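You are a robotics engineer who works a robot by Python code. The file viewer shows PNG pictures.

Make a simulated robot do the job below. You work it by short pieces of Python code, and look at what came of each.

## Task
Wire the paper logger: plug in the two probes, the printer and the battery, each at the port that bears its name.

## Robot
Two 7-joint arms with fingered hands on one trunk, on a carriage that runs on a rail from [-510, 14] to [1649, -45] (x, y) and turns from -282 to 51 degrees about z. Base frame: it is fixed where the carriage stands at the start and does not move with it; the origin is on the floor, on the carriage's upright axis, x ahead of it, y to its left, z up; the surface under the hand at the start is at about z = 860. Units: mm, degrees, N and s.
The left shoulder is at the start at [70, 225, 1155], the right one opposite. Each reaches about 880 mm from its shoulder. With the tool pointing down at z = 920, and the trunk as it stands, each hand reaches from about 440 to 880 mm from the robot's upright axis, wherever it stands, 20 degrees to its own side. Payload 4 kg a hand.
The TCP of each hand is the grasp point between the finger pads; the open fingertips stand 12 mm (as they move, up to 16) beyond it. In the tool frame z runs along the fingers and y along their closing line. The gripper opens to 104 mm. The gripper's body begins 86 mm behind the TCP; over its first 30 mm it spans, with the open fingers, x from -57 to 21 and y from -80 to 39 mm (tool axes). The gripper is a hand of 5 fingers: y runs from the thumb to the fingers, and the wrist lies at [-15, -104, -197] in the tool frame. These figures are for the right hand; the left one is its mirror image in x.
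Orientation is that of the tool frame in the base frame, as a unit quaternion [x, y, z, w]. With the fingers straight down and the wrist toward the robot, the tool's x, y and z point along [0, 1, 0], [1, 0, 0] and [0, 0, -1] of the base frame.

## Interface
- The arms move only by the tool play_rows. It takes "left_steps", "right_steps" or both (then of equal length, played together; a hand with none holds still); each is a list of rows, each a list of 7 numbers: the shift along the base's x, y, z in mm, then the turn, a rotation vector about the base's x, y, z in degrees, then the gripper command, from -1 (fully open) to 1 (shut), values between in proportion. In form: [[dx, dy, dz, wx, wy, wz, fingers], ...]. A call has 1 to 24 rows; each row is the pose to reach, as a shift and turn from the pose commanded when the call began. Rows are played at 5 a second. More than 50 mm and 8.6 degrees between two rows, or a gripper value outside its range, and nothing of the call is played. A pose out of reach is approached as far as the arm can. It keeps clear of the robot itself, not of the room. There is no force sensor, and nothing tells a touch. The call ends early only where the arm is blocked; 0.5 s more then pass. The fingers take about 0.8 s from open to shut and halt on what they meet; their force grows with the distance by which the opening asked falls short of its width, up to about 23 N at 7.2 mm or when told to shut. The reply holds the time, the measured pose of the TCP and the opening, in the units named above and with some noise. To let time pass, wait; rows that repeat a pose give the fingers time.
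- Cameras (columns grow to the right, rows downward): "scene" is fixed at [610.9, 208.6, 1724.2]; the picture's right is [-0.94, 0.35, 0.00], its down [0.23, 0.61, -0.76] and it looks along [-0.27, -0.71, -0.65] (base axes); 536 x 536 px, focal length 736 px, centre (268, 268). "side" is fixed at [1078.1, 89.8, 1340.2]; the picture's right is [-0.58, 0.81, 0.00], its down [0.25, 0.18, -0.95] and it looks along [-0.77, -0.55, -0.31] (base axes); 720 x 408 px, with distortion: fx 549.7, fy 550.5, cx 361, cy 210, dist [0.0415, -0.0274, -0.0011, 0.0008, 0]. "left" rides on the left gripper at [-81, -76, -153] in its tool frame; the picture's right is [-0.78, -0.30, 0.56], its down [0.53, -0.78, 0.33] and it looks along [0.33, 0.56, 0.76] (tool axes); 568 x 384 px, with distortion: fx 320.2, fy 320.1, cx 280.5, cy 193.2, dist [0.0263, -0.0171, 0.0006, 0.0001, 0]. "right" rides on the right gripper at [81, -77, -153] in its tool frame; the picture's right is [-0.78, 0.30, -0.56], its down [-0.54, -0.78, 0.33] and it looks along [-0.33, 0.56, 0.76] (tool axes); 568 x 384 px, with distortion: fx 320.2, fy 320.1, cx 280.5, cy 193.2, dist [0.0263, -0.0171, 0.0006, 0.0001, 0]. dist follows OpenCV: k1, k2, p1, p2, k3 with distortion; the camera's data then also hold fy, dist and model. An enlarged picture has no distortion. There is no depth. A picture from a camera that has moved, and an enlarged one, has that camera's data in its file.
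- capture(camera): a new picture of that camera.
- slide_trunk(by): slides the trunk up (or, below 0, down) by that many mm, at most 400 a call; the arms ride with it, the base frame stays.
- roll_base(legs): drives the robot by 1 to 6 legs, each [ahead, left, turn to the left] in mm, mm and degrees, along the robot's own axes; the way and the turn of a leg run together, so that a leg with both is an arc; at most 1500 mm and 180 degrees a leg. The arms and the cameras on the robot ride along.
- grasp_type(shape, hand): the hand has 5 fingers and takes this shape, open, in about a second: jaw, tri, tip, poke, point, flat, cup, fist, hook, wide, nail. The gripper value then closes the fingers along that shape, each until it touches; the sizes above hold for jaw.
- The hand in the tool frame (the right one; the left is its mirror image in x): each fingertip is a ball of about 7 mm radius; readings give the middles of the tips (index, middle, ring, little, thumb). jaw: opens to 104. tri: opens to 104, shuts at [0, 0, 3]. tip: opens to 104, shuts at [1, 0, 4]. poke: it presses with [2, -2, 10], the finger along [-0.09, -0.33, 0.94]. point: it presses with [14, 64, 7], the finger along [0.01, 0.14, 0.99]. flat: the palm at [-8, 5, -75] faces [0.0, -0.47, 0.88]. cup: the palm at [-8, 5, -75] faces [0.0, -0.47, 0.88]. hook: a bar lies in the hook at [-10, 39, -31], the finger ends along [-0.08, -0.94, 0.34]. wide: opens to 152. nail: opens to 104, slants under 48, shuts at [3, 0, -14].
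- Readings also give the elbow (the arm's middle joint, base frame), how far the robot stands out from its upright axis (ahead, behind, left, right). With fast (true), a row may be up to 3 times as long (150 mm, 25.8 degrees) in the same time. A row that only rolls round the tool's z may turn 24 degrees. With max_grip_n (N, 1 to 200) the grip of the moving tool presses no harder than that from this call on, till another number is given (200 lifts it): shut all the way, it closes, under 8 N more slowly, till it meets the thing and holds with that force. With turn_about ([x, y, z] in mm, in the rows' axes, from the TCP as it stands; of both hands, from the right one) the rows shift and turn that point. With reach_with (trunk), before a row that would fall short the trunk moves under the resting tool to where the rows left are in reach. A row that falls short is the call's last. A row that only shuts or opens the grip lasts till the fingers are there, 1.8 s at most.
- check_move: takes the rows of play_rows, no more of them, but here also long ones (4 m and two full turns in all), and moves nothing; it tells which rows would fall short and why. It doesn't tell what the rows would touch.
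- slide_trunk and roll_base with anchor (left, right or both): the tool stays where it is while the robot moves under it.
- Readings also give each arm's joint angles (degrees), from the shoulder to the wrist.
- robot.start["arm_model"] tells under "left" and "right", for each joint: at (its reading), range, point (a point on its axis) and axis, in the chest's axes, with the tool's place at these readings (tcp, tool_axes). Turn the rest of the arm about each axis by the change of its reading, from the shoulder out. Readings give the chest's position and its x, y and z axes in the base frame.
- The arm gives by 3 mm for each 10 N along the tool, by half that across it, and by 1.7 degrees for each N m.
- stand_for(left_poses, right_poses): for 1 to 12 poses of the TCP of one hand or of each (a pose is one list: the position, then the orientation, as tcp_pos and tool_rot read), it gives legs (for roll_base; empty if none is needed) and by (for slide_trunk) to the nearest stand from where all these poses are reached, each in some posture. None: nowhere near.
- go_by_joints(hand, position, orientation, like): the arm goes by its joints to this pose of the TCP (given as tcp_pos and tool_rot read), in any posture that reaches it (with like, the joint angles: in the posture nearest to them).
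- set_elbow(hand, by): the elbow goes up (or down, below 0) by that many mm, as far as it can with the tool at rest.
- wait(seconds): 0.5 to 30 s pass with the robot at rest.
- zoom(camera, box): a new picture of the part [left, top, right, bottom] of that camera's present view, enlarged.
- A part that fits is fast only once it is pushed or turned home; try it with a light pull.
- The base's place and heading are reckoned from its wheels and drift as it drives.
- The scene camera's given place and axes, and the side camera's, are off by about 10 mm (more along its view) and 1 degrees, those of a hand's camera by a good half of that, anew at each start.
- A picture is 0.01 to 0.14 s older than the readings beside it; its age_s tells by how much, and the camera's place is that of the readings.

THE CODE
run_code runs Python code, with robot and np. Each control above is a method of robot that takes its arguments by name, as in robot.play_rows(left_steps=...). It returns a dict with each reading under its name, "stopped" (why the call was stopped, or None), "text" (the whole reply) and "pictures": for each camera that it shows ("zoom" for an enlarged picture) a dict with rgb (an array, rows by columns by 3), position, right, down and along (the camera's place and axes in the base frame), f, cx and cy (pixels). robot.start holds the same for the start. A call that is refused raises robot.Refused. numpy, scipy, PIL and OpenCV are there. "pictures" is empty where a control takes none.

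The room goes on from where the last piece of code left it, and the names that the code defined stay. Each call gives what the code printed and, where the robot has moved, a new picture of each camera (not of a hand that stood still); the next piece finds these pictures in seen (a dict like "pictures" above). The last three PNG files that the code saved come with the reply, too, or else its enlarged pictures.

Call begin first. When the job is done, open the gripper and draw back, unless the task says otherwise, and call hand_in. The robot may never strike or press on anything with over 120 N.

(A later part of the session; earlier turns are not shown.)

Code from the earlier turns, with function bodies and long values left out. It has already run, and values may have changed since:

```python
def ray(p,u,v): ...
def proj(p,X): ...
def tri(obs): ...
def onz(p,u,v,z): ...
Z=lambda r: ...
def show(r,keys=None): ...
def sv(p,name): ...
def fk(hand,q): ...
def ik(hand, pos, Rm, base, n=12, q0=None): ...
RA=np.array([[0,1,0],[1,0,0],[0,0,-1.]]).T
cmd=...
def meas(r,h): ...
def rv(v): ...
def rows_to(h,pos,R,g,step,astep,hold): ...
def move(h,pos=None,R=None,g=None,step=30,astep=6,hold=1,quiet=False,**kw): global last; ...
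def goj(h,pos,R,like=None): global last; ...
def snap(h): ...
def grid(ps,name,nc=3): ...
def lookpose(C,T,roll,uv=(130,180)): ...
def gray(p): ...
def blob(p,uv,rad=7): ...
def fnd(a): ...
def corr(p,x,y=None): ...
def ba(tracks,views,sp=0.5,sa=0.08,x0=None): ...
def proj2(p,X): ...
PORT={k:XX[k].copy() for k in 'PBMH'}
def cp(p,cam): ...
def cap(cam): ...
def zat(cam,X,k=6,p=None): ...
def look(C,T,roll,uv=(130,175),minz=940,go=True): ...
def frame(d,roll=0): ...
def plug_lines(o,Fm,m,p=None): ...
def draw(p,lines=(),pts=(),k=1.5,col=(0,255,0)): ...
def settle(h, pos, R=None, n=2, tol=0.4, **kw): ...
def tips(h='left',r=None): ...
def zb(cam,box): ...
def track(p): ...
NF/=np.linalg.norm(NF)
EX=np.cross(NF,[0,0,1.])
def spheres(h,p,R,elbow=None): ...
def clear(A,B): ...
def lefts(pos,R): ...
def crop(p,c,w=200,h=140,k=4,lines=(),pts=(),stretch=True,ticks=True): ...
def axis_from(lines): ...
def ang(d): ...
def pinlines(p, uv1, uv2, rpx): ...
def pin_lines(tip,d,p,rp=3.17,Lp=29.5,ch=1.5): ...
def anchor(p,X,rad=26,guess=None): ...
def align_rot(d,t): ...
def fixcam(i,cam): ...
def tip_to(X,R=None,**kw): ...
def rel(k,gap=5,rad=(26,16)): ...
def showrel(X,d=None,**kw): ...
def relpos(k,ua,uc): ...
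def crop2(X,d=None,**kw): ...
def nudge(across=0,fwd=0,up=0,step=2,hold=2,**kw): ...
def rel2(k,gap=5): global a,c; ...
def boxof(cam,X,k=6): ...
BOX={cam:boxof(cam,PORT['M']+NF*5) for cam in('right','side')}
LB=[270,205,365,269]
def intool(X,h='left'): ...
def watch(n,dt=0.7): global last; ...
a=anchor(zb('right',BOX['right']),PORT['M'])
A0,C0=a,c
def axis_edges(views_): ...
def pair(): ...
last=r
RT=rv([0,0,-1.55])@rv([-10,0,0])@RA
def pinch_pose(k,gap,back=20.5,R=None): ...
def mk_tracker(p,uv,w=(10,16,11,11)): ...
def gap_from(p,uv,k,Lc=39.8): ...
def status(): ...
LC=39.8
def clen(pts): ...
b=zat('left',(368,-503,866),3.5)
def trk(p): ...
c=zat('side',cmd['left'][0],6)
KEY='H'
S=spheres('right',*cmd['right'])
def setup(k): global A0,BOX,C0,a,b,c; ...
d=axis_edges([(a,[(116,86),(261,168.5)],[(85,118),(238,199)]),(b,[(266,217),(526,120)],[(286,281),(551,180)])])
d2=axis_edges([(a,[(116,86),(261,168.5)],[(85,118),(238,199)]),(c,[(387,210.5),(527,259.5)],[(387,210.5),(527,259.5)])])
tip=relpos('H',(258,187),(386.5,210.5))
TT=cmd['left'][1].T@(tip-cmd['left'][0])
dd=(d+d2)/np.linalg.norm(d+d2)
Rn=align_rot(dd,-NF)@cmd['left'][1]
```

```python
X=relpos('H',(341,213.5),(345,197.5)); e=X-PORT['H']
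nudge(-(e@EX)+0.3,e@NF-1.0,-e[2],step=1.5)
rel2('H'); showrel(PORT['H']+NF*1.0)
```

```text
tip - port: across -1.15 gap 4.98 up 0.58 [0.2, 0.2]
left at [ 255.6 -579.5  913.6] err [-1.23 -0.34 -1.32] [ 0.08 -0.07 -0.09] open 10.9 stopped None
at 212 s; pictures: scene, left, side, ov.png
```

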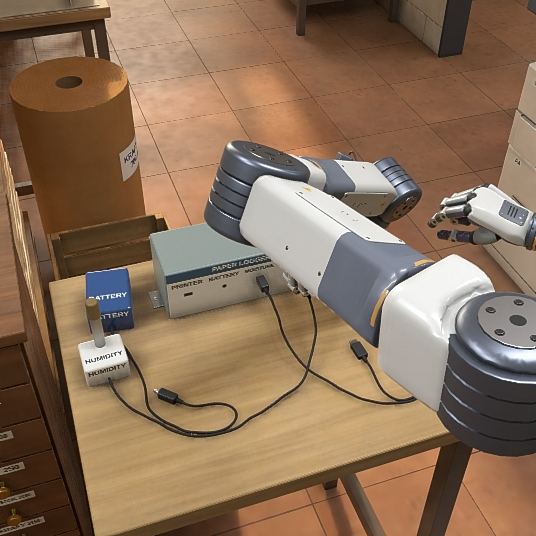

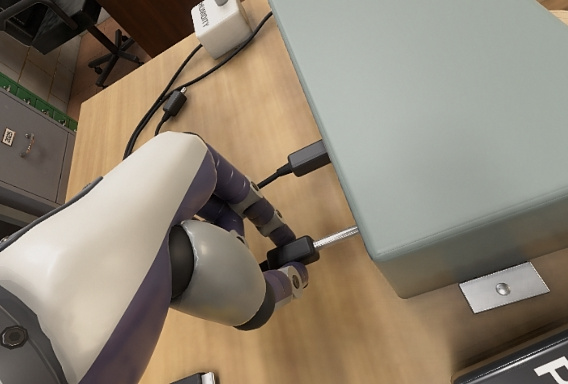

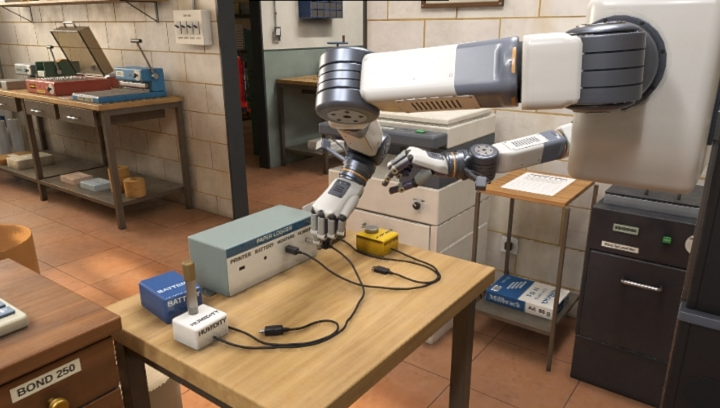

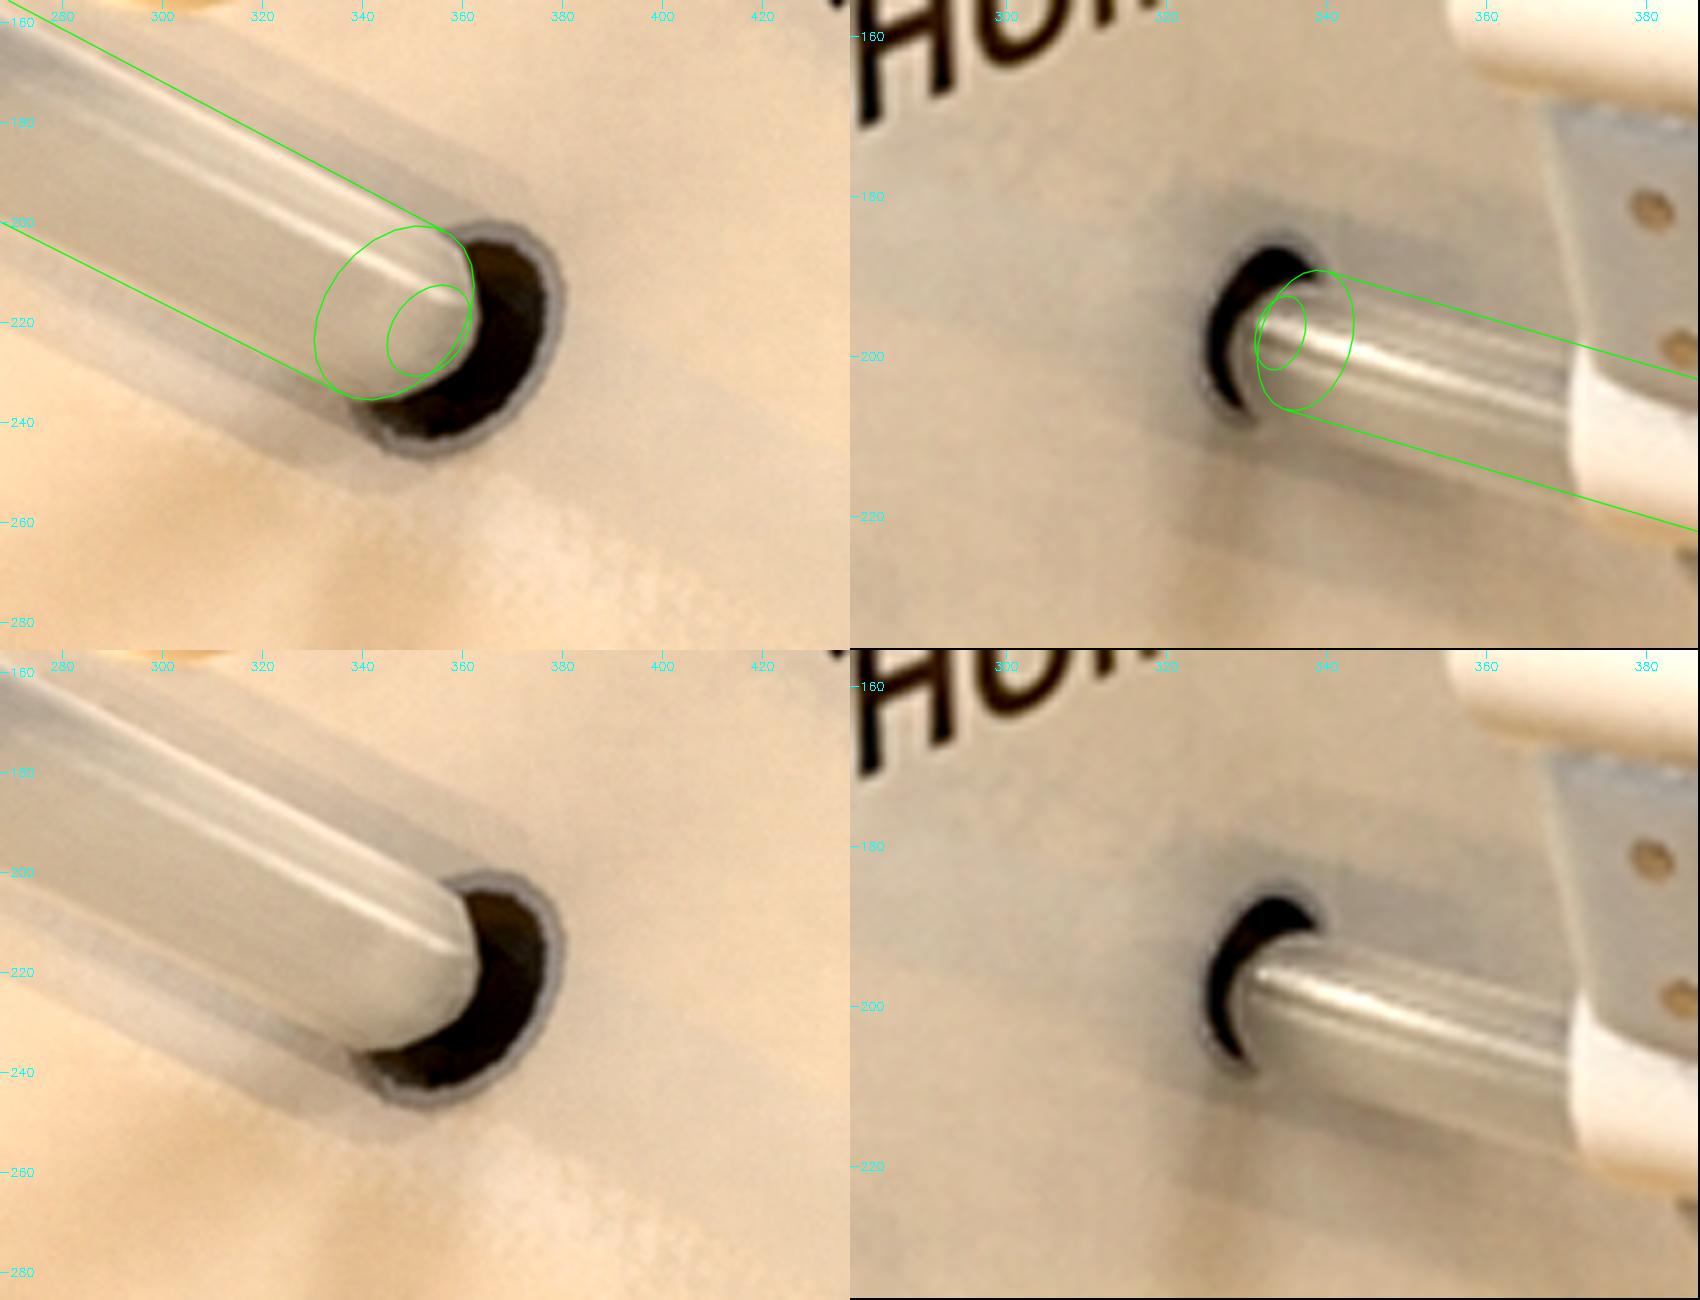

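```python
o=PORT['H']+NF*1.0
X=relpos('H',proj2(a,o)[0]+[0,-1],proj2(c,o)[0]+[-2.8,1.5]); e=X-PORT['H']
seq=[]
nudge(-(e@EX)+0.2,0.3,-e[2],hold=1); entry=cmd['left'][0].copy(); seq.append(pair())
for i in range(3):
    nudge(0,0.8,0,hold=1); seq.append(pair()); print(np.array(last['left_fingertips'])[[0,4]].ravel())
grid(seq,'ov.png',4)
```

```text
tip - port: across 0.90 gap 0.42 up -0.29 [0.1, 0.1]
left at [ 255.  -579.2  915.3] err [-1.13  0.25  0.09] [ 0.08 -0.07 -0.09] open 10.9 stopped None
left at [ 254.9 -579.6  914.4] err [-1.2   0.64 -0.81] [ 0.08 -0.07 -0.09] open 11.0 stopped None
[ -0.4   9.4   3.9  -1.6 -14.2   2.5]
left at [ 255.  -579.6  914.4] err [-1.08  1.44 -0.81] [ 0.08 -0.07 -0.09] open 11.0 stopped None
[ -0.4   9.4   3.9  -1.6 -14.2   2.5]
left at [ 254.4 -581.1  915.6] err [-1.66  0.74  0.39] [ 0.08 -0.07 -0.09] open 11.0 stopped None
[ -0.4   9.4   3.9  -1.6 -14.2   2.5]
at 214 s; pictures: scene, side, ov.png
```

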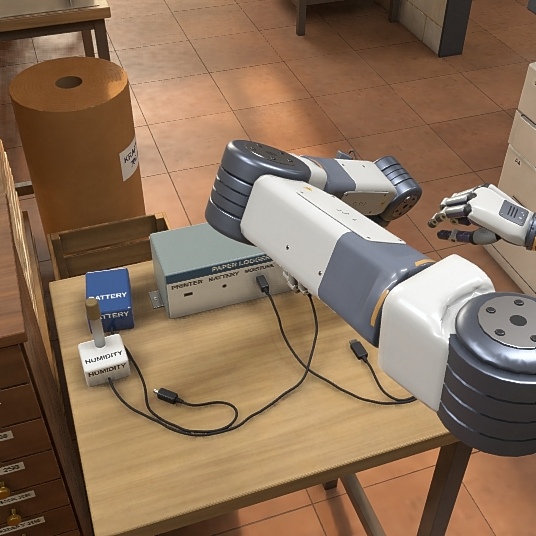

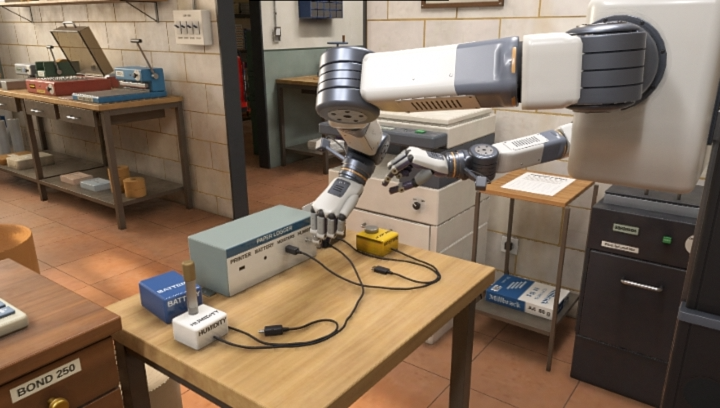

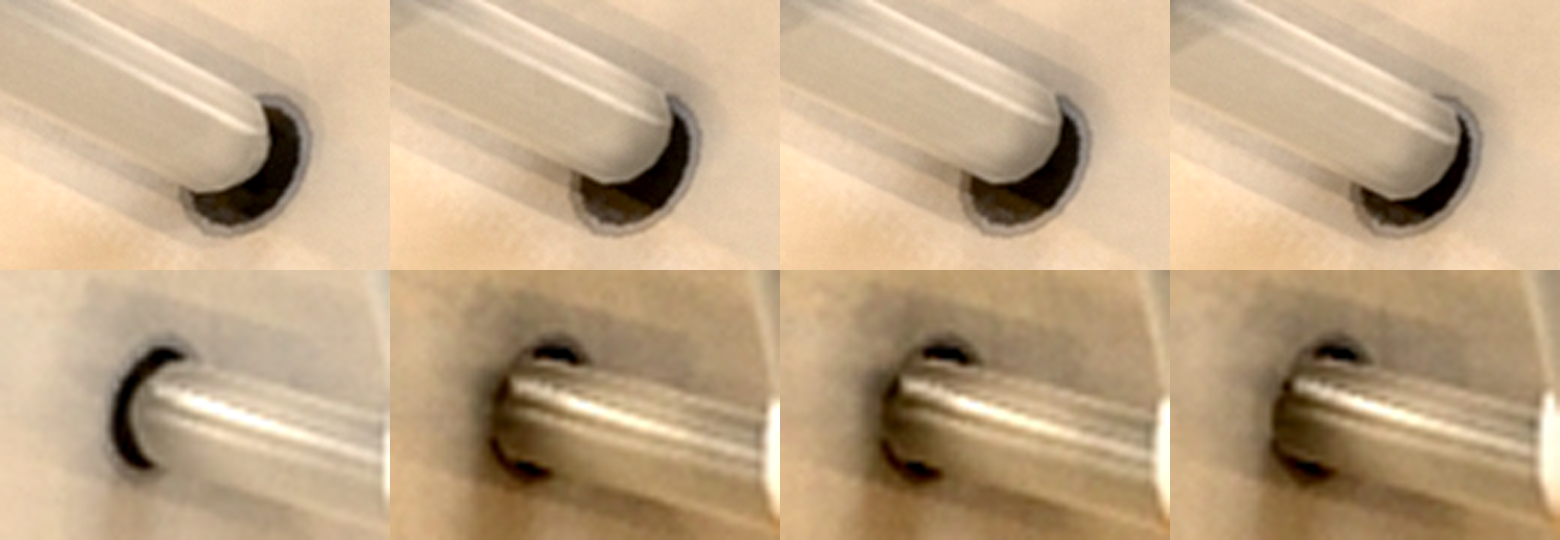

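```python
seq=[]
nudge(-0.8,0.2,-0.3,hold=1); seq.append(pair())
for i in range(2):
    nudge(0,0.8,0,hold=1); seq.append(pair()); print(np.array(last['left_fingertips'])[[0,4]].ravel())
grid(seq,'ov.png',3)
```

```text
left at [ 253.1 -581.5  915.4] err [-2.16  0.52  0.49] [ 0.08 -0.07 -0.09] open 11.0 stopped None
left at [ 253.7 -583.   915. ] err [-1.53 -0.18  0.09] [ 0.08 -0.07 -0.09] open 11.0 stopped None
[ -0.4   9.4   3.9  -0.1 -14.4   2.3]
left at [ 254.2 -585.2  914.4] err [-1.01 -1.58 -0.51] [ 0.08 -0.07 -0.09] open 11.0 stopped None
[ -0.4   9.4   3.9  -0.1 -14.4   2.3]
at 216 s; pictures: scene, side, ov.png
```

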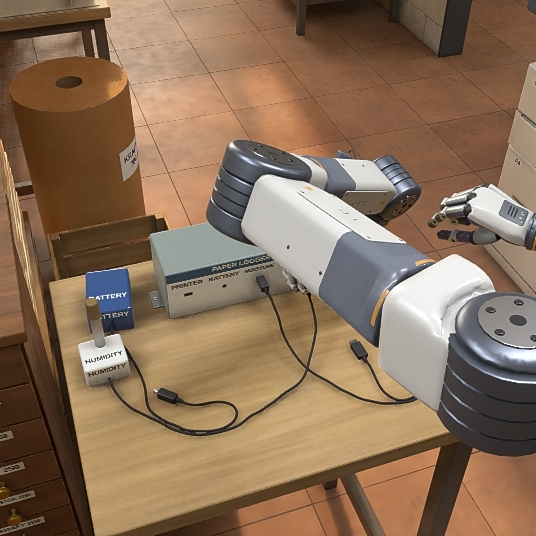

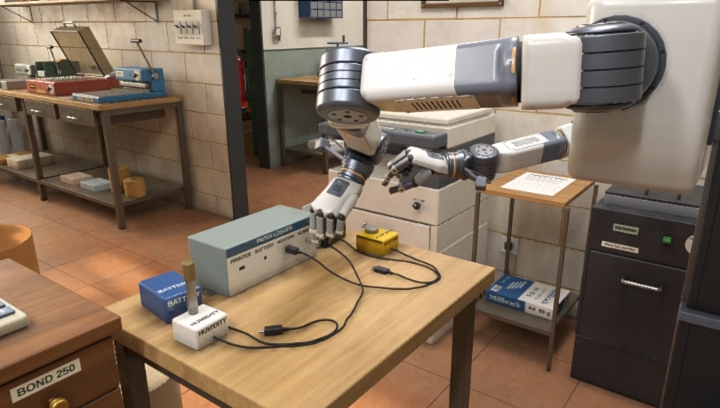

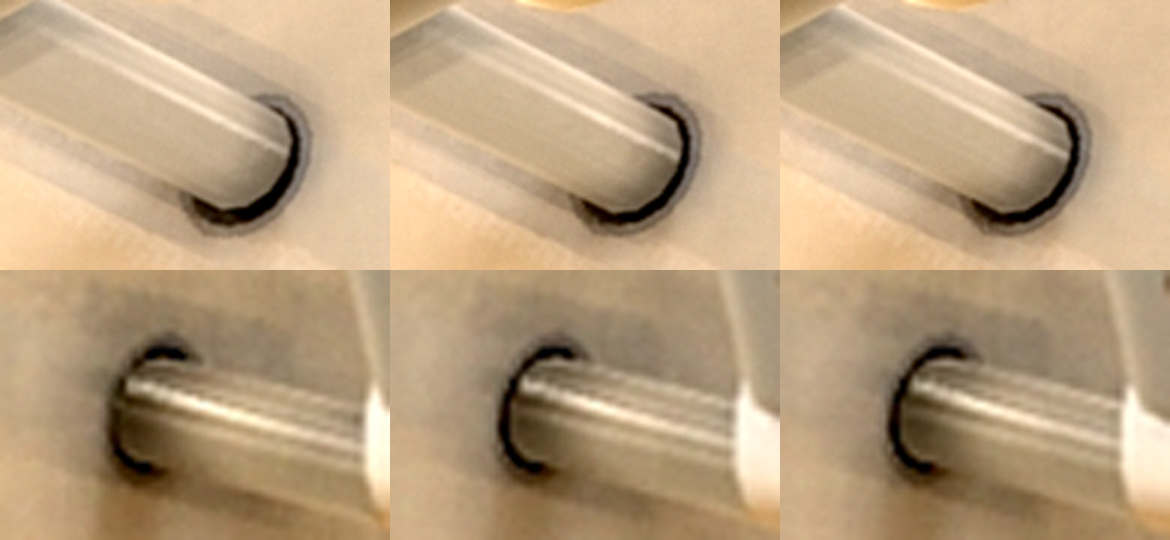

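```python
uv0=proj2(c,PORT['H']+NF*(39.8+25.5))[0]; print(uv0)
im0=crop(c,uv0,100,70,6,pts=[PORT['H']+NF*(39.8+25.5)])
tc=mk_tracker(c,uv0,w=(14,8,10,10))
seq=[]
for i in range(6):
    nudge(0,3,0,step=1.5,hold=1); status(); seq.append(a)
grid([im0,seq[2],seq[-1],c],'ov.png',2)
```

```text
[474.71 238.26]
left at [ 253.2 -587.3  914.6] err [-1.93 -0.68 -0.31] [ 0.08 -0.07 -0.01] open 11.0 stopped None
   gap 25.43 (match 0.072) index [-0.4  9.4  3.9] thumb [ -0.1 -14.4   2.3]
left at [ 253.6 -588.5  913.4] err [-1.45  1.12 -1.51] [ 0.08 -0.07 -0.09] open 11.0 stopped None
   gap 25.50 (match 0.069) index [-0.4  9.4  3.9] thumb [ -0.1 -14.4   2.3]
left at [ 254.5 -590.8  916.3] err [-0.47  1.82  1.39] [ 0.08 -0.07 -0.01] open 10.1 stopped None
   gap 25.40 (match 0.079) index [-1.4  8.9  4.1] thumb [  1.7 -13.2   2.6]
left at [ 254.4 -594.9  916.6] err [-0.49  0.72  1.69] [ 0.16  0.02 -0.02] open 9.1 stopped None
   gap 24.20 (match 0.095) index [-1.1  9.9  3.6] thumb [  1.7 -13.2   2.6]
left at [ 254.6 -596.5  915.7] err [-0.21  2.12  0.79] [ 0.08 -0.07 -0.09] open 9.3 stopped None
   gap 23.23 (match 0.089) index [-0.9  8.5  2.3] thumb [ -0.6 -13.5   1.8]
left at [ 255.1 -598.1  915.1] err [0.37 3.52 0.19] [ 0.16 -0.15 -0.08] open 9.3 stopped None
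   gap 22.63 (match 0.097) index [-0.9  8.5  2.3] thumb [  1.6 -13.2   2.2]
at 222 s; pictures: scene, left, side, ov.png
```

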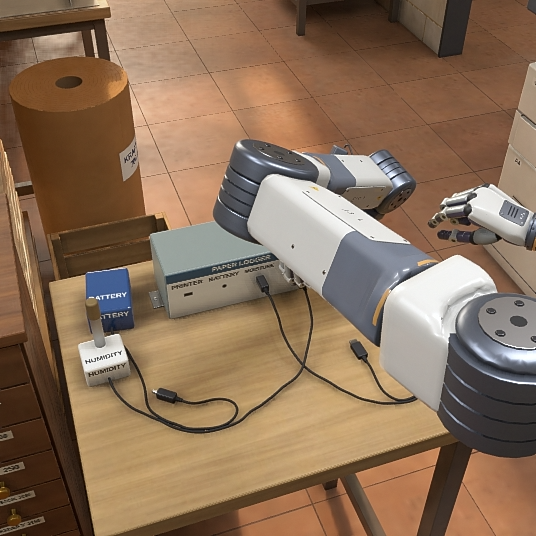

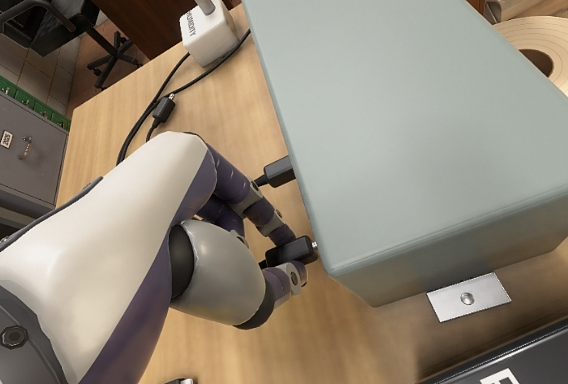

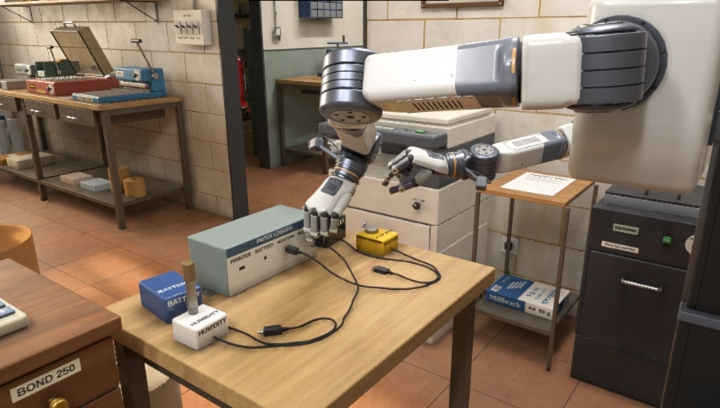

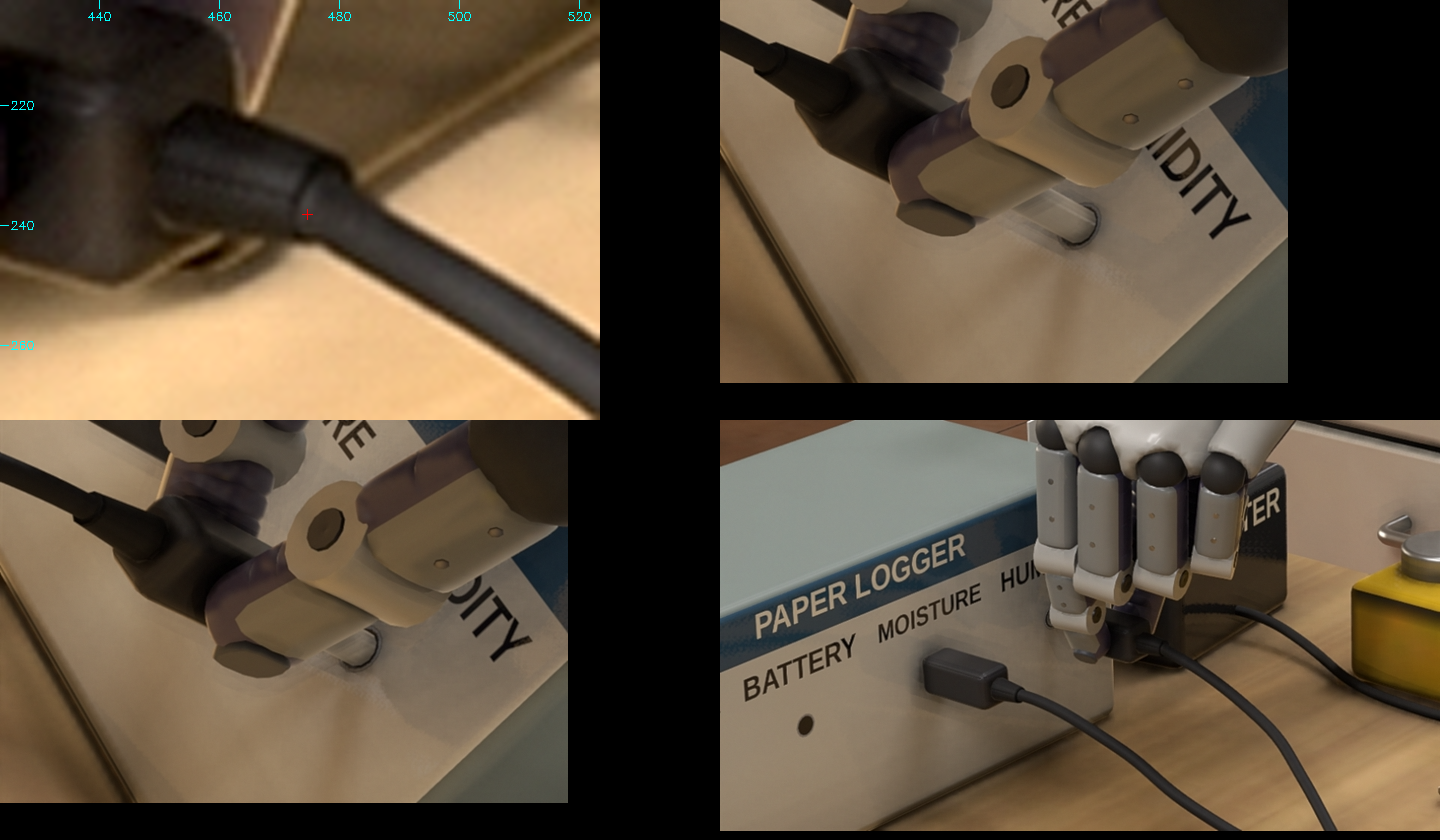

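```python
print(gap_from(c,(441,227),'H'),gap_from(a,(88,89),'H'))
ta=mk_tracker(a,(88,89),w=(24,24,24,24))
def status():
    rel2(KEY); uv,s=ta(a,110); ft=np.array(last['left_fingertips'])
    print('   gap %.2f (match %.3f)'%(gap_from(a,uv,KEY,LC),s),'index',ft[0],'thumb',ft[4])
seq=[]
for i in range(7):
    nudge(0,2.2,0,step=1.1,hold=1); status(); seq.append(a)
grid([seq[2],seq[4],seq[-1],c],'ov.png',2)
```

```text
10.26277444594838 10.05522091550381
left at [ 253.2 -599.7  914.9] err [-1.47  4.11 -0.01] [ 0.17 -0.15 -0.  ] open 9.2 stopped None
   gap 8.86 (match 0.010) index [-0.9  9.4  3.9] thumb [  1.6 -13.2   2.2]
left at [ 253.8 -599.8  915.2] err [-0.81  6.21  0.29] [ 0.25 -0.24 -0.16] open 9.2 stopped None
   gap 7.68 (match 0.015) index [-0.9  9.4  3.9] thumb [  0.7 -11.6   2.2]
left at [ 253.4 -604.   914.2] err [-1.15  4.21 -0.71] [ 0.17 -0.16 -0.16] open 9.2 stopped None
   gap 5.33 (match 0.016) index [-0.9  9.4  3.9] thumb [  0.7 -11.6   2.2]
left at [ 252.5 -605.1  915.7] err [-1.99  5.31  0.79] [ 0.17 -0.16 -0.16] open 8.8 stopped None
   gap 2.74 (match 0.016) index [-0.9  9.4  3.9] thumb [  0.3 -13.    1.3]
left at [ 253.7 -608.6  914.9] err [-0.73  4.01 -0.01] [ 0.17 -0.16 -0.16] open 8.5 stopped None
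   gap 0.59 (match 0.014) index [-0.9  9.4  3.9] thumb [  0.3 -13.    1.3]
left at [ 253.6 -610.3  914.9] err [-0.77  4.51 -0.01] [ 0.17 -0.16 -0.16] open 8.5 stopped None
   gap -1.55 (match 0.020) index [-0.9  9.4  3.9] thumb [  0.3 -13.    1.3]
left at [ 253.7 -610.8  915. ] err [-0.61  6.21  0.09] [ 0.25 -0.24 -0.16] open 9.1 stopped None
   gap -2.37 (match 0.028) index [-0.9  9.4  3.9] thumb [  0.3 -13.    1.3]
at 228 s; pictures: scene, left, side, ov.png
```

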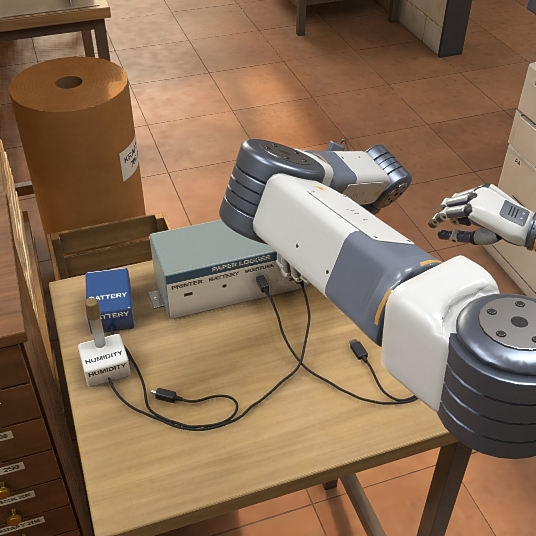

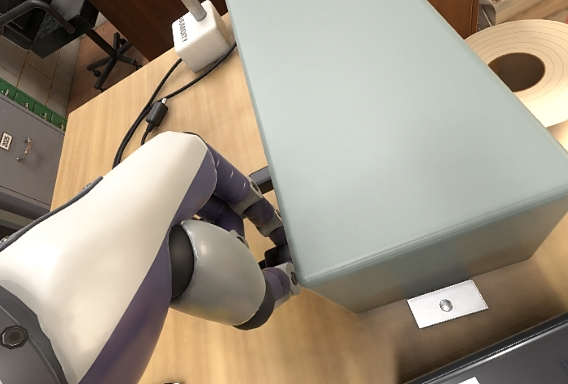

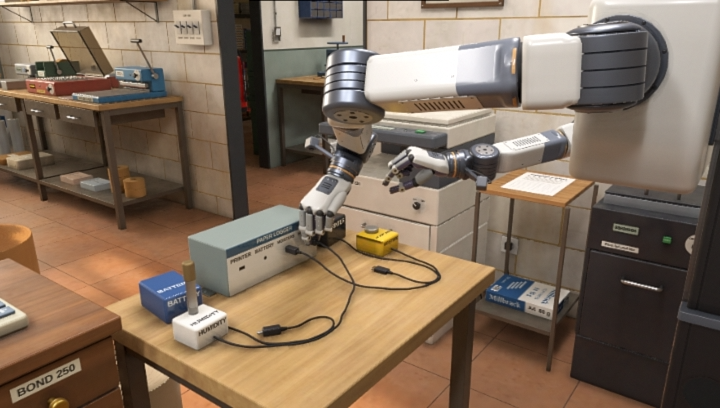

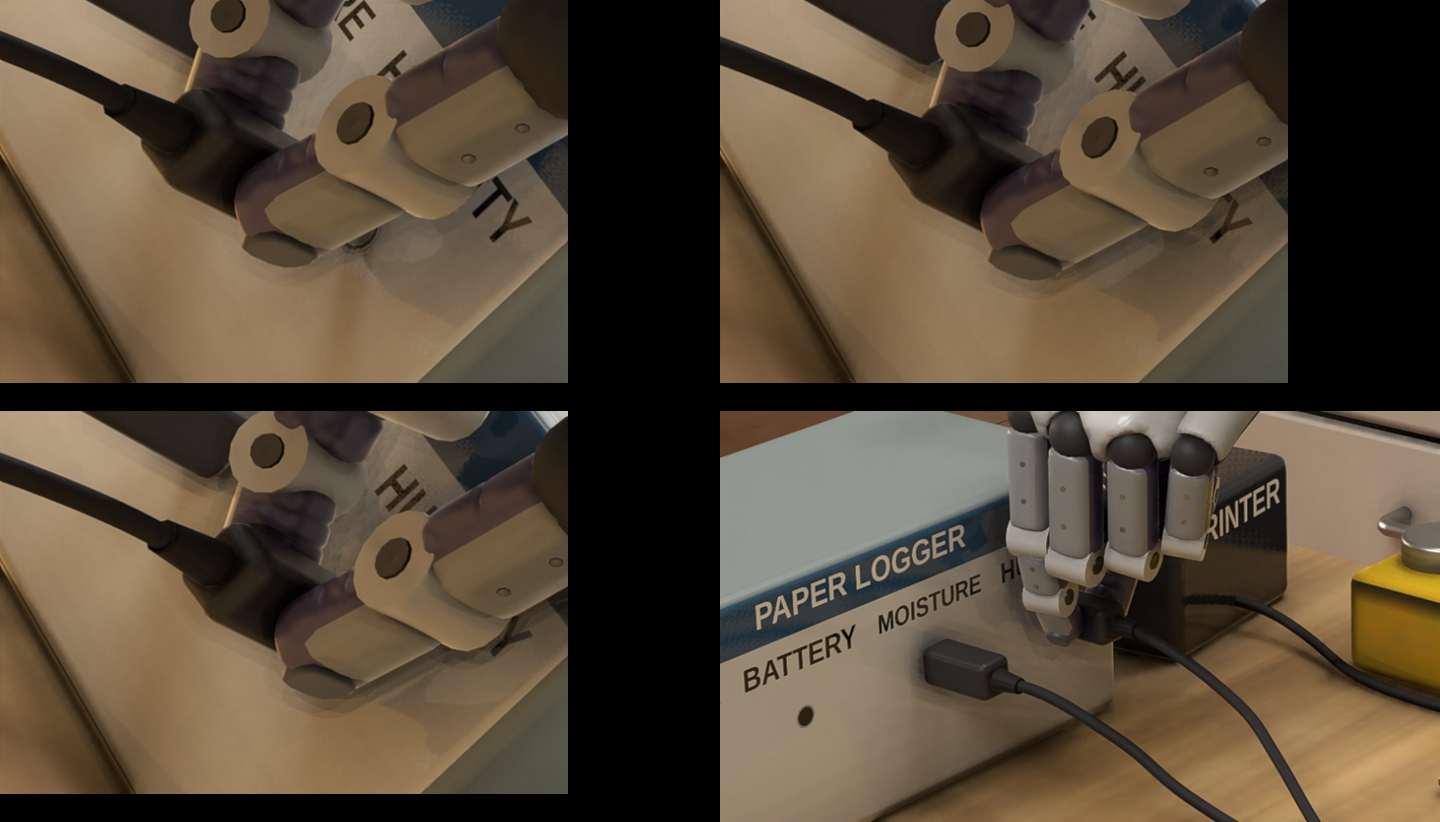

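```python
for i in range(2):
    nudge(0,1.6,0,step=1,hold=1); status()
nudge(0,-9.5,0,step=2,hold=1); status()
nudge(0,-2.5,0,step=1,hold=1); status()
nudge(0,2.2,0,step=1.5,hold=1); status()
move('left',g=0.45,hold=3)
nudge(0,-6,30,step=8,hold=0,quiet=True)
move('left',PORT['H']+NF*70+[0,0,75],RT,step=15,hold=1); status()
bH=zat('left',PORT['H']+NF*12,5)
grid([a,c,bH],'ov.png',2)
```

```text
left at [ 253.9 -611.   915.2] err [-0.37  7.61  0.29] [ 0.41 -0.23 -0.16] open 9.1 stopped None
   gap -2.72 (match 0.028) index [-0.9  9.4  3.9] thumb [  1.3 -12.2   2.3]
left at [ 253.1 -613.2  914.8] err [-1.12  7.01 -0.11] [ 0.33 -0.15 -0.16] open 9.0 stopped None
   gap -3.20 (match 0.032) index [-0.9  9.4  3.9] thumb [  3.5 -12.2   2.5]
left at [ 253.  -611.9  914.8] err [-1.48 -1.19 -0.11] [-0.08 -0.09 -0.25] open 9.4 stopped None
   gap -1.10 (match 0.018) index [-0.9  9.4  3.9] thumb [  0.5 -13.7   1.6]
left at [ 253.7 -610.1  913.8] err [-0.85 -1.89 -1.11] [-0.17 -0.02 -0.26] open 9.5 stopped None
   gap -1.02 (match 0.020) index [-0.9  9.4  3.9] thumb [  0.  -13.6   2.5]
left at [ 253.6 -610.4  913.8] err [-0.89  0.01 -1.11] [-0.08 -0.09 -0.25] open 9.6 stopped None
   gap -1.49 (match 0.016) index [-0.9  9.4  3.9] thumb [  1.2 -13.3   2.4]
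left at [ 253.3 -610.1  913.9] err [-1.19  0.31 -1.01] [-0.01  0.   -0.09] open 26.9 stopped None
left at [ 252.6 -555.9  984.7] err [-2.42 -0.25  0.28] [ 0.1  -0.31 -0.13] open 26.9 stopped None
   gap -1.56 (match 0.085) index [ 1.  21.1  4.2] thumb [  0.3 -21.6   3. ]
at 237 s; pictures: scene, left, side, ov.png
```

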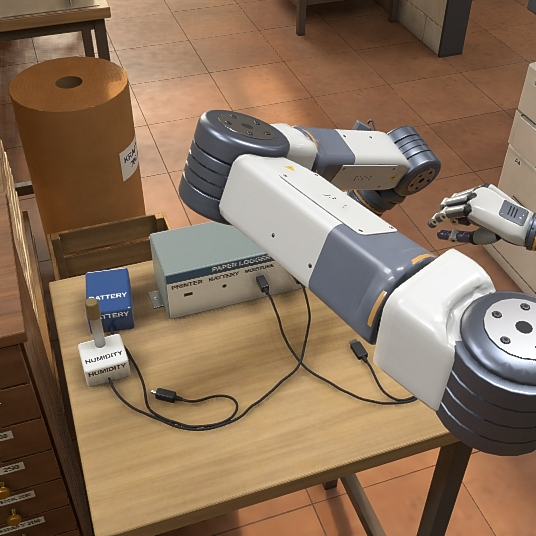

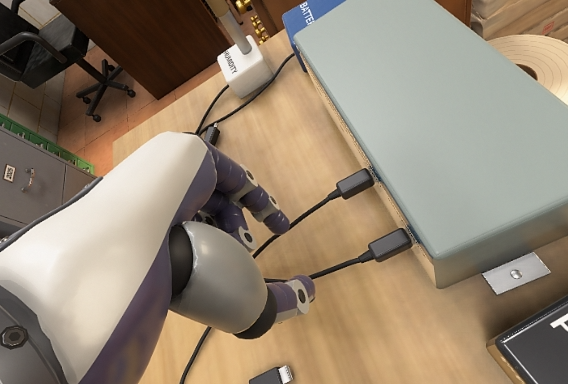

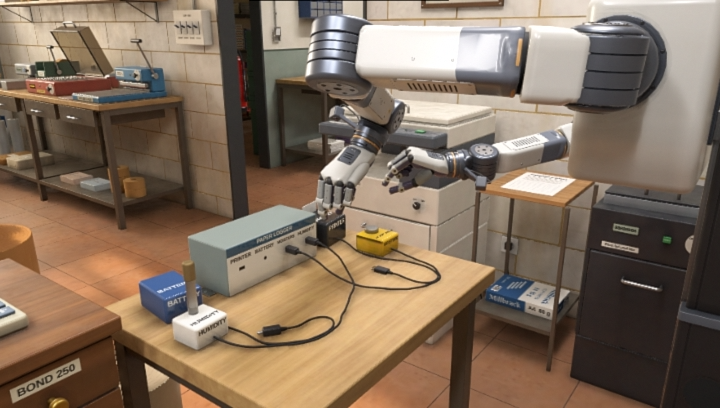

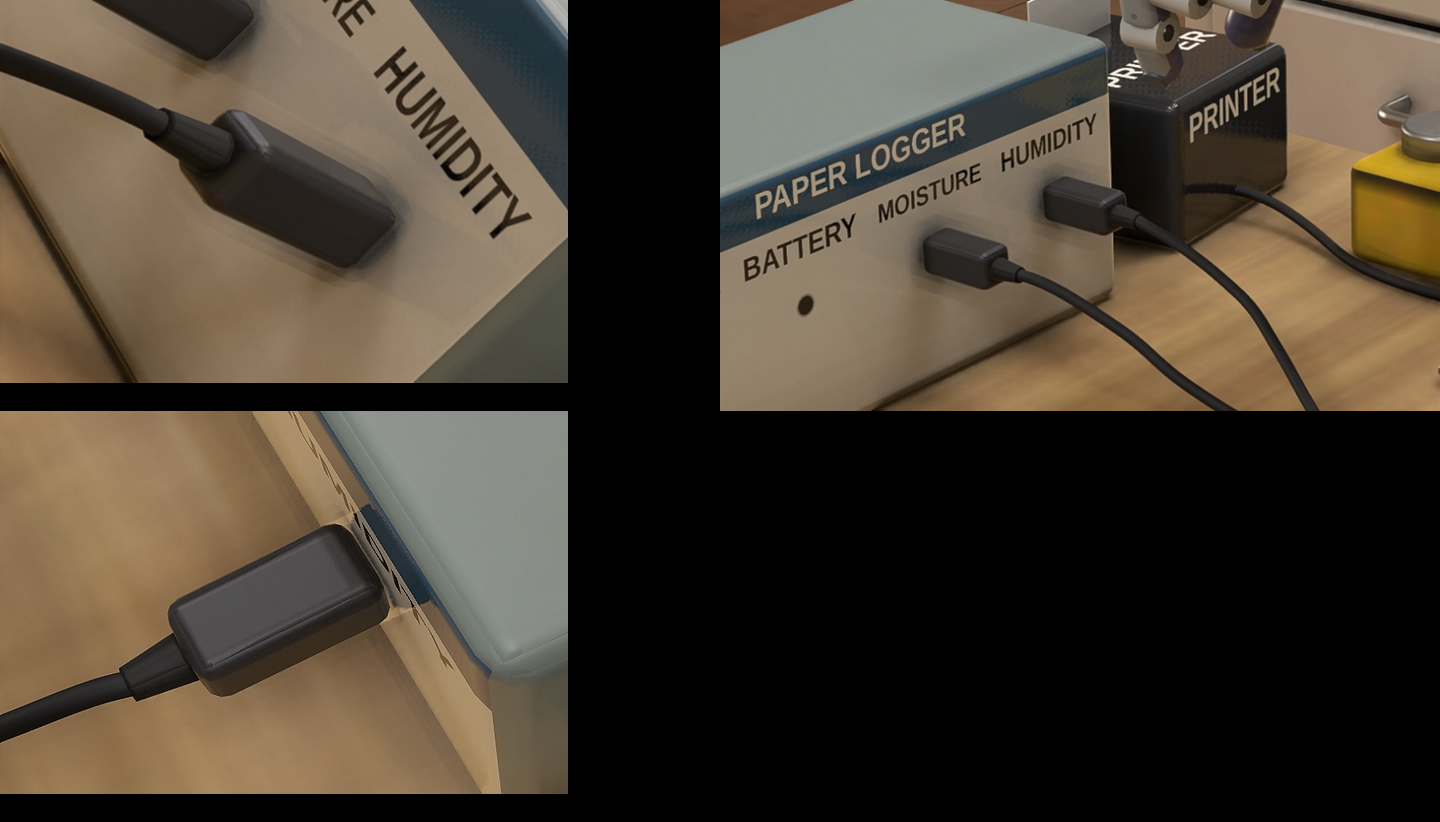

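```python
sc=cp(seen['scene'],'scene'); U=onz(sc,358,349,864); print(U)
look((-70,-400,1010),(200,-500,866),-60,uv=(100,160),minz=925)
S=spheres('right',*cmd['right'])
print(clear(S,lefts([200,-455,871],RT)),clear(S,lefts([200,-455,940],RT)))
move('left',(400,-470,985),RT,step=25,hold=2)
bP=zat('left',PORT['P'],6); cP=zat('side',PORT['P'],6)
move('left',(205,-455,950),RT,step=25,hold=2)
b=zat('left',U,5); a=zat('right',U,6)
grid([crop(bP,proj2(bP,PORT['P'])[0],200,140,4),crop(cP,proj2(cP,PORT['P'])[0],100,70,8),crop(b,(284,191),560,380,1.5),crop(a,(284,191),560,380,1.5)],'ov.png',2)
```

```text
[ 209.61 -466.03  864.  ]
tcp [  52. -543.  984.] minz 928.0 wrist [-139. -462. 1066.] [ 30.  41. -48. 101. 108. -29. -88.]
right at [  50.9 -543.   984.7] err [-1.33 -0.49  0.2 ] [-0.03 -0.12  0.04] open 8.4 stopped None
20.207569043168917 50.695865632215856
left at [ 400.8 -469.7  986.9] err [0.8 0.3 1.9] [ 0.09 -0.3  -0.05] open 26.9 stopped None
left at [ 204.3 -456.5  951.2] err [-0.7 -1.5  1.2] [ 0.26 -0.31 -0.13] open 26.9 stopped None
at 244 s; pictures: scene, right, left, side, ov.png
```

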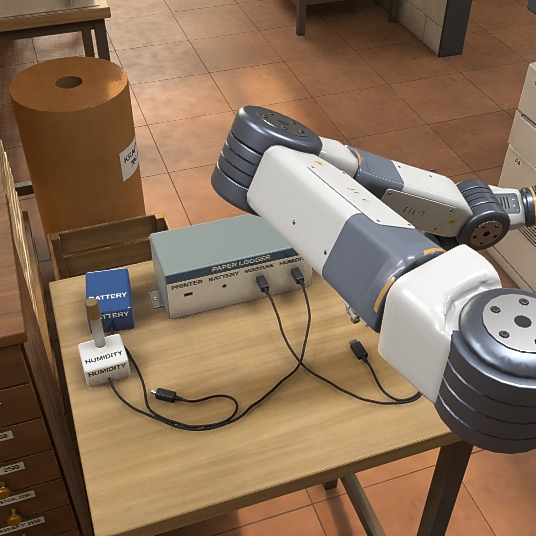

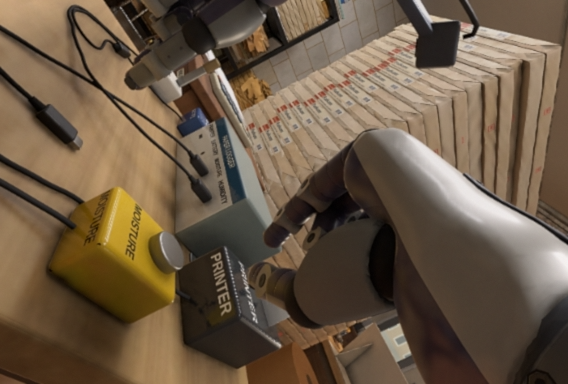

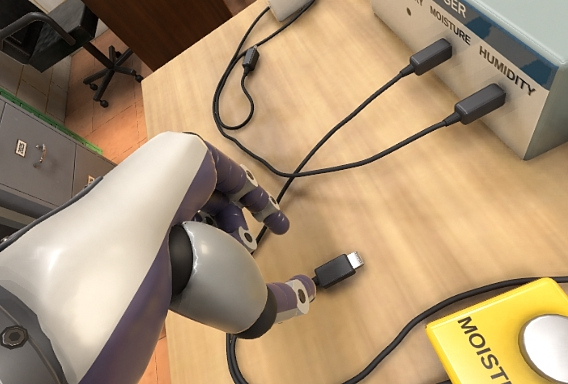

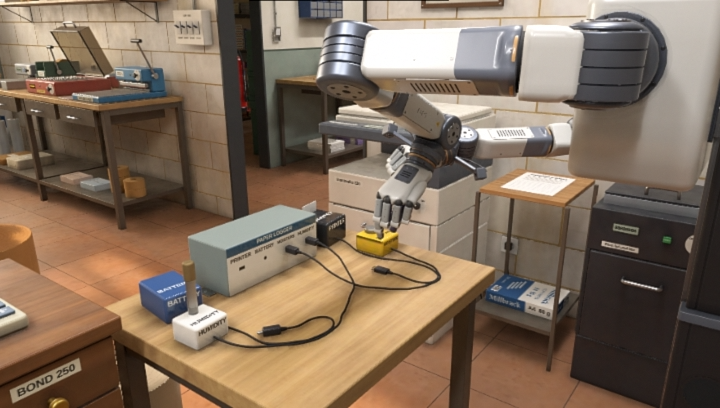

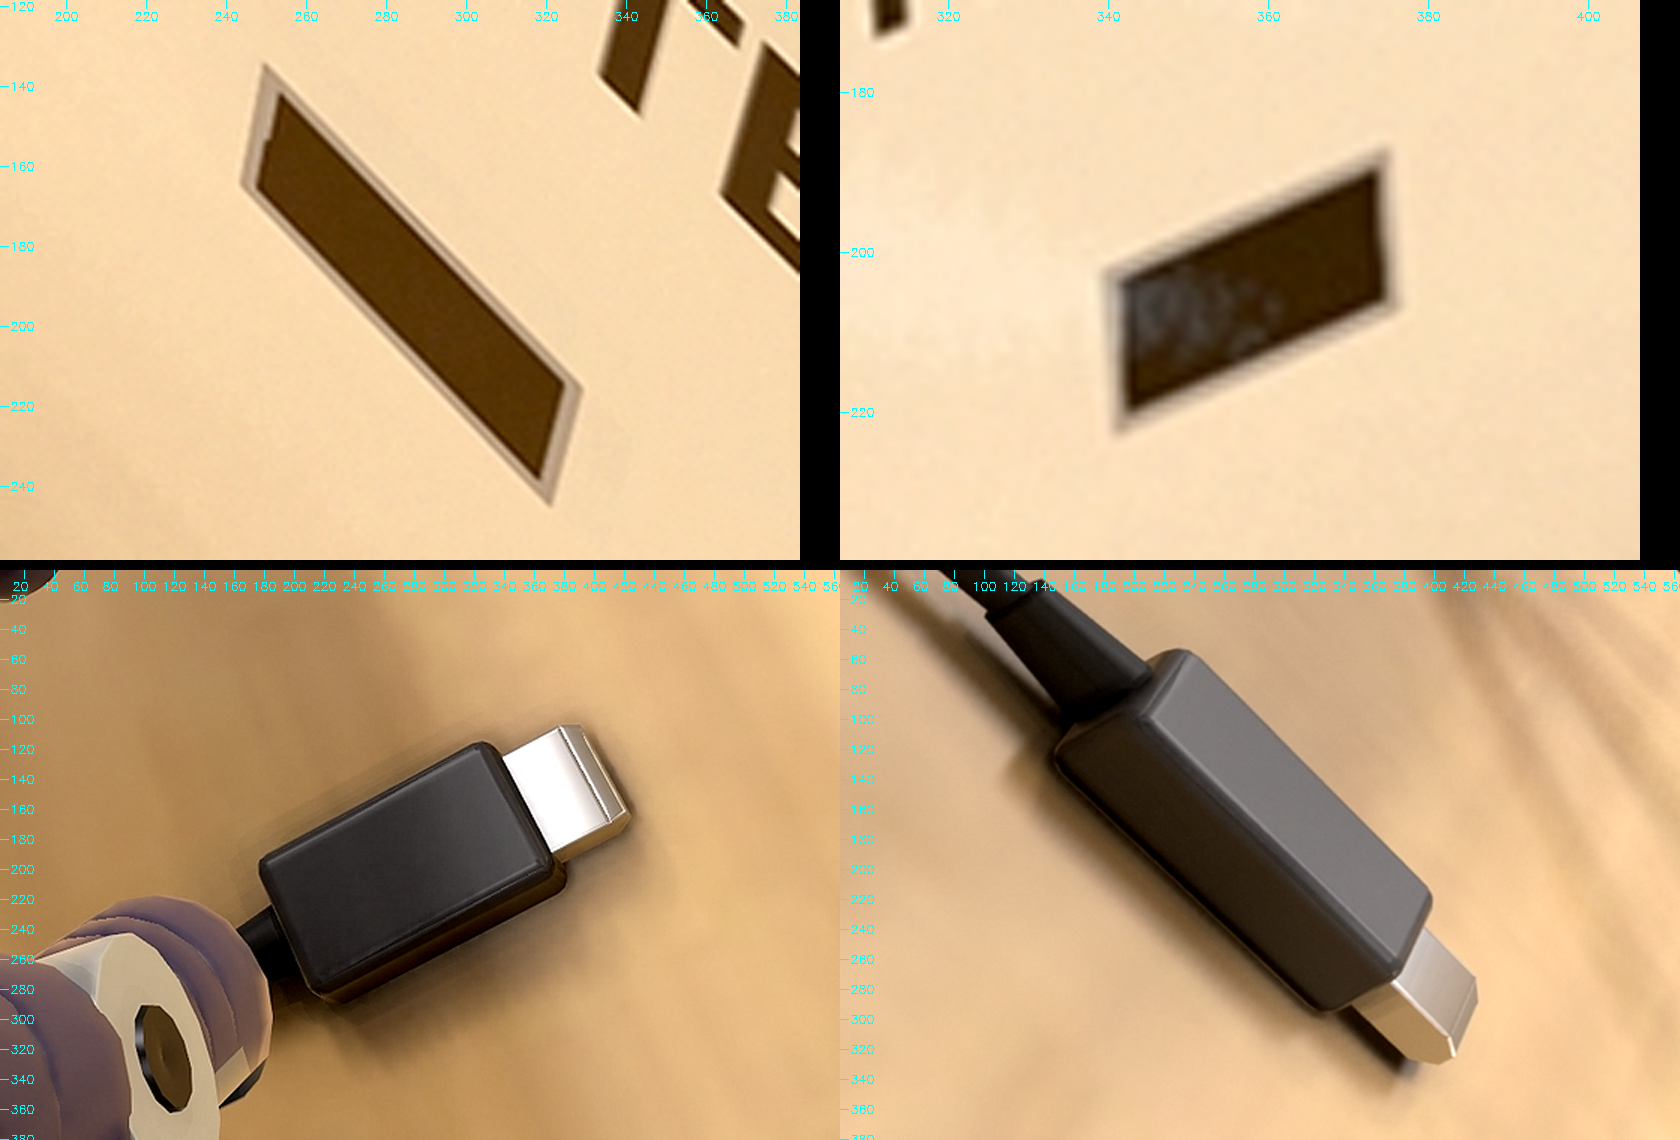

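```python
Q={}
for n,o in [('rootfar',[(b,338,125),(a,393,238)]),('rootnear',[(b,372,189),(a,373,273)]),('chfar',[(b,376,105),(a,427,273)]),('chnear',[(b,410,169),(a,407,310)]),('tipnear',[(b,421,160),(a,413,325)]),('rootnearlow',[(b,381,195),(a,346,292)]),('rearTopNear',[(b,213,279),(a,205,96)]),('frontTopNear',[(b,366,193),(a,373,266)])]:
    Q[n],er=tri(o); print(n,Q[n],er)
def onface(p,u,v,k='P'):
    o,dd=ray(p,u,v); X=o+dd*((PORT[k]-o)@NF)/(dd@NF); e=X-PORT[k]; return np.array([e@EX,e[2]])
print([onface(bP,*uv) for uv in[(253,141.5),(324.5,214),(318,238.5),(247.5,165.5)]])
print([onface(cP,*uv) for uv in[(341.5,204),(374,189),(375,206),(342.3,220.5)]])
```

```text
rootfar [ 213.84 -479.09  868.62] [0.1, 0.1]
rootnear [ 202.35 -479.07  868.7 ] [0.3, 0.3]
chfar [ 214.11 -485.74  868.34] [0.1, 0.1]
chnear [ 202.67 -485.66  868.16] [0.3, 0.3]
tipnear [ 203.49 -487.9   866.82] [0.1, 0.1]
rootnearlow [ 202.28 -479.51  863.97] [0.2, 0.2]
rearTopNear [ 200.34 -450.32  870.71] [0.4, 0.4]
frontTopNear [ 201.89 -478.09  869.69] [0.2, 0.2]
[array([6.37, 2.91]), array([-6.74,  3.04]), array([-6.77, -2.64]), array([ 6.47, -2.66])]
[array([6.41, 2.46]), array([-6.84,  2.74]), array([-6.74, -3.01]), array([ 6.6 , -3.04])]
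at 244 s; pictures: none, as the robot has not moved
```

```python
dr=np.array(last['left_tcp_pos'])-cmd['left'][0]
root=(Q['rootfar']+Q['rootnear'])/2-dr*0.5; print(root)
move('right',cmd['right'][0]+[-30,0,10],hold=1,quiet=True)
yaw=3.0; d=np.array([np.sin(np.radians(yaw)),-np.cos(np.radians(yaw)),0])
RG=rv([0,0,yaw])@rv([-10,0,0])@RA
gp=root-d*18.0; gp[2]=871.0; print(gp)
move('left',gp+[0,0,25],RG,step=12,hold=1,quiet=True)
move('left',gp,step=5,hold=2)
b0=zb('left',[200,160,390,288]); c=zat('side',gp,6); a=zat('right',gp,6)
grid([b0,c,a],'ov.png',2)
```

```text
[ 208.45 -478.33  868.06]
[ 207.5  -460.36  871.  ]
left at [ 207.4 -461.9  873. ] err [-0.1  -1.54  2.  ] [-0.06 -0.07 -0.06] open 27.2 stopped None
at 248 s; pictures: scene, right, left, side, ov.png
```

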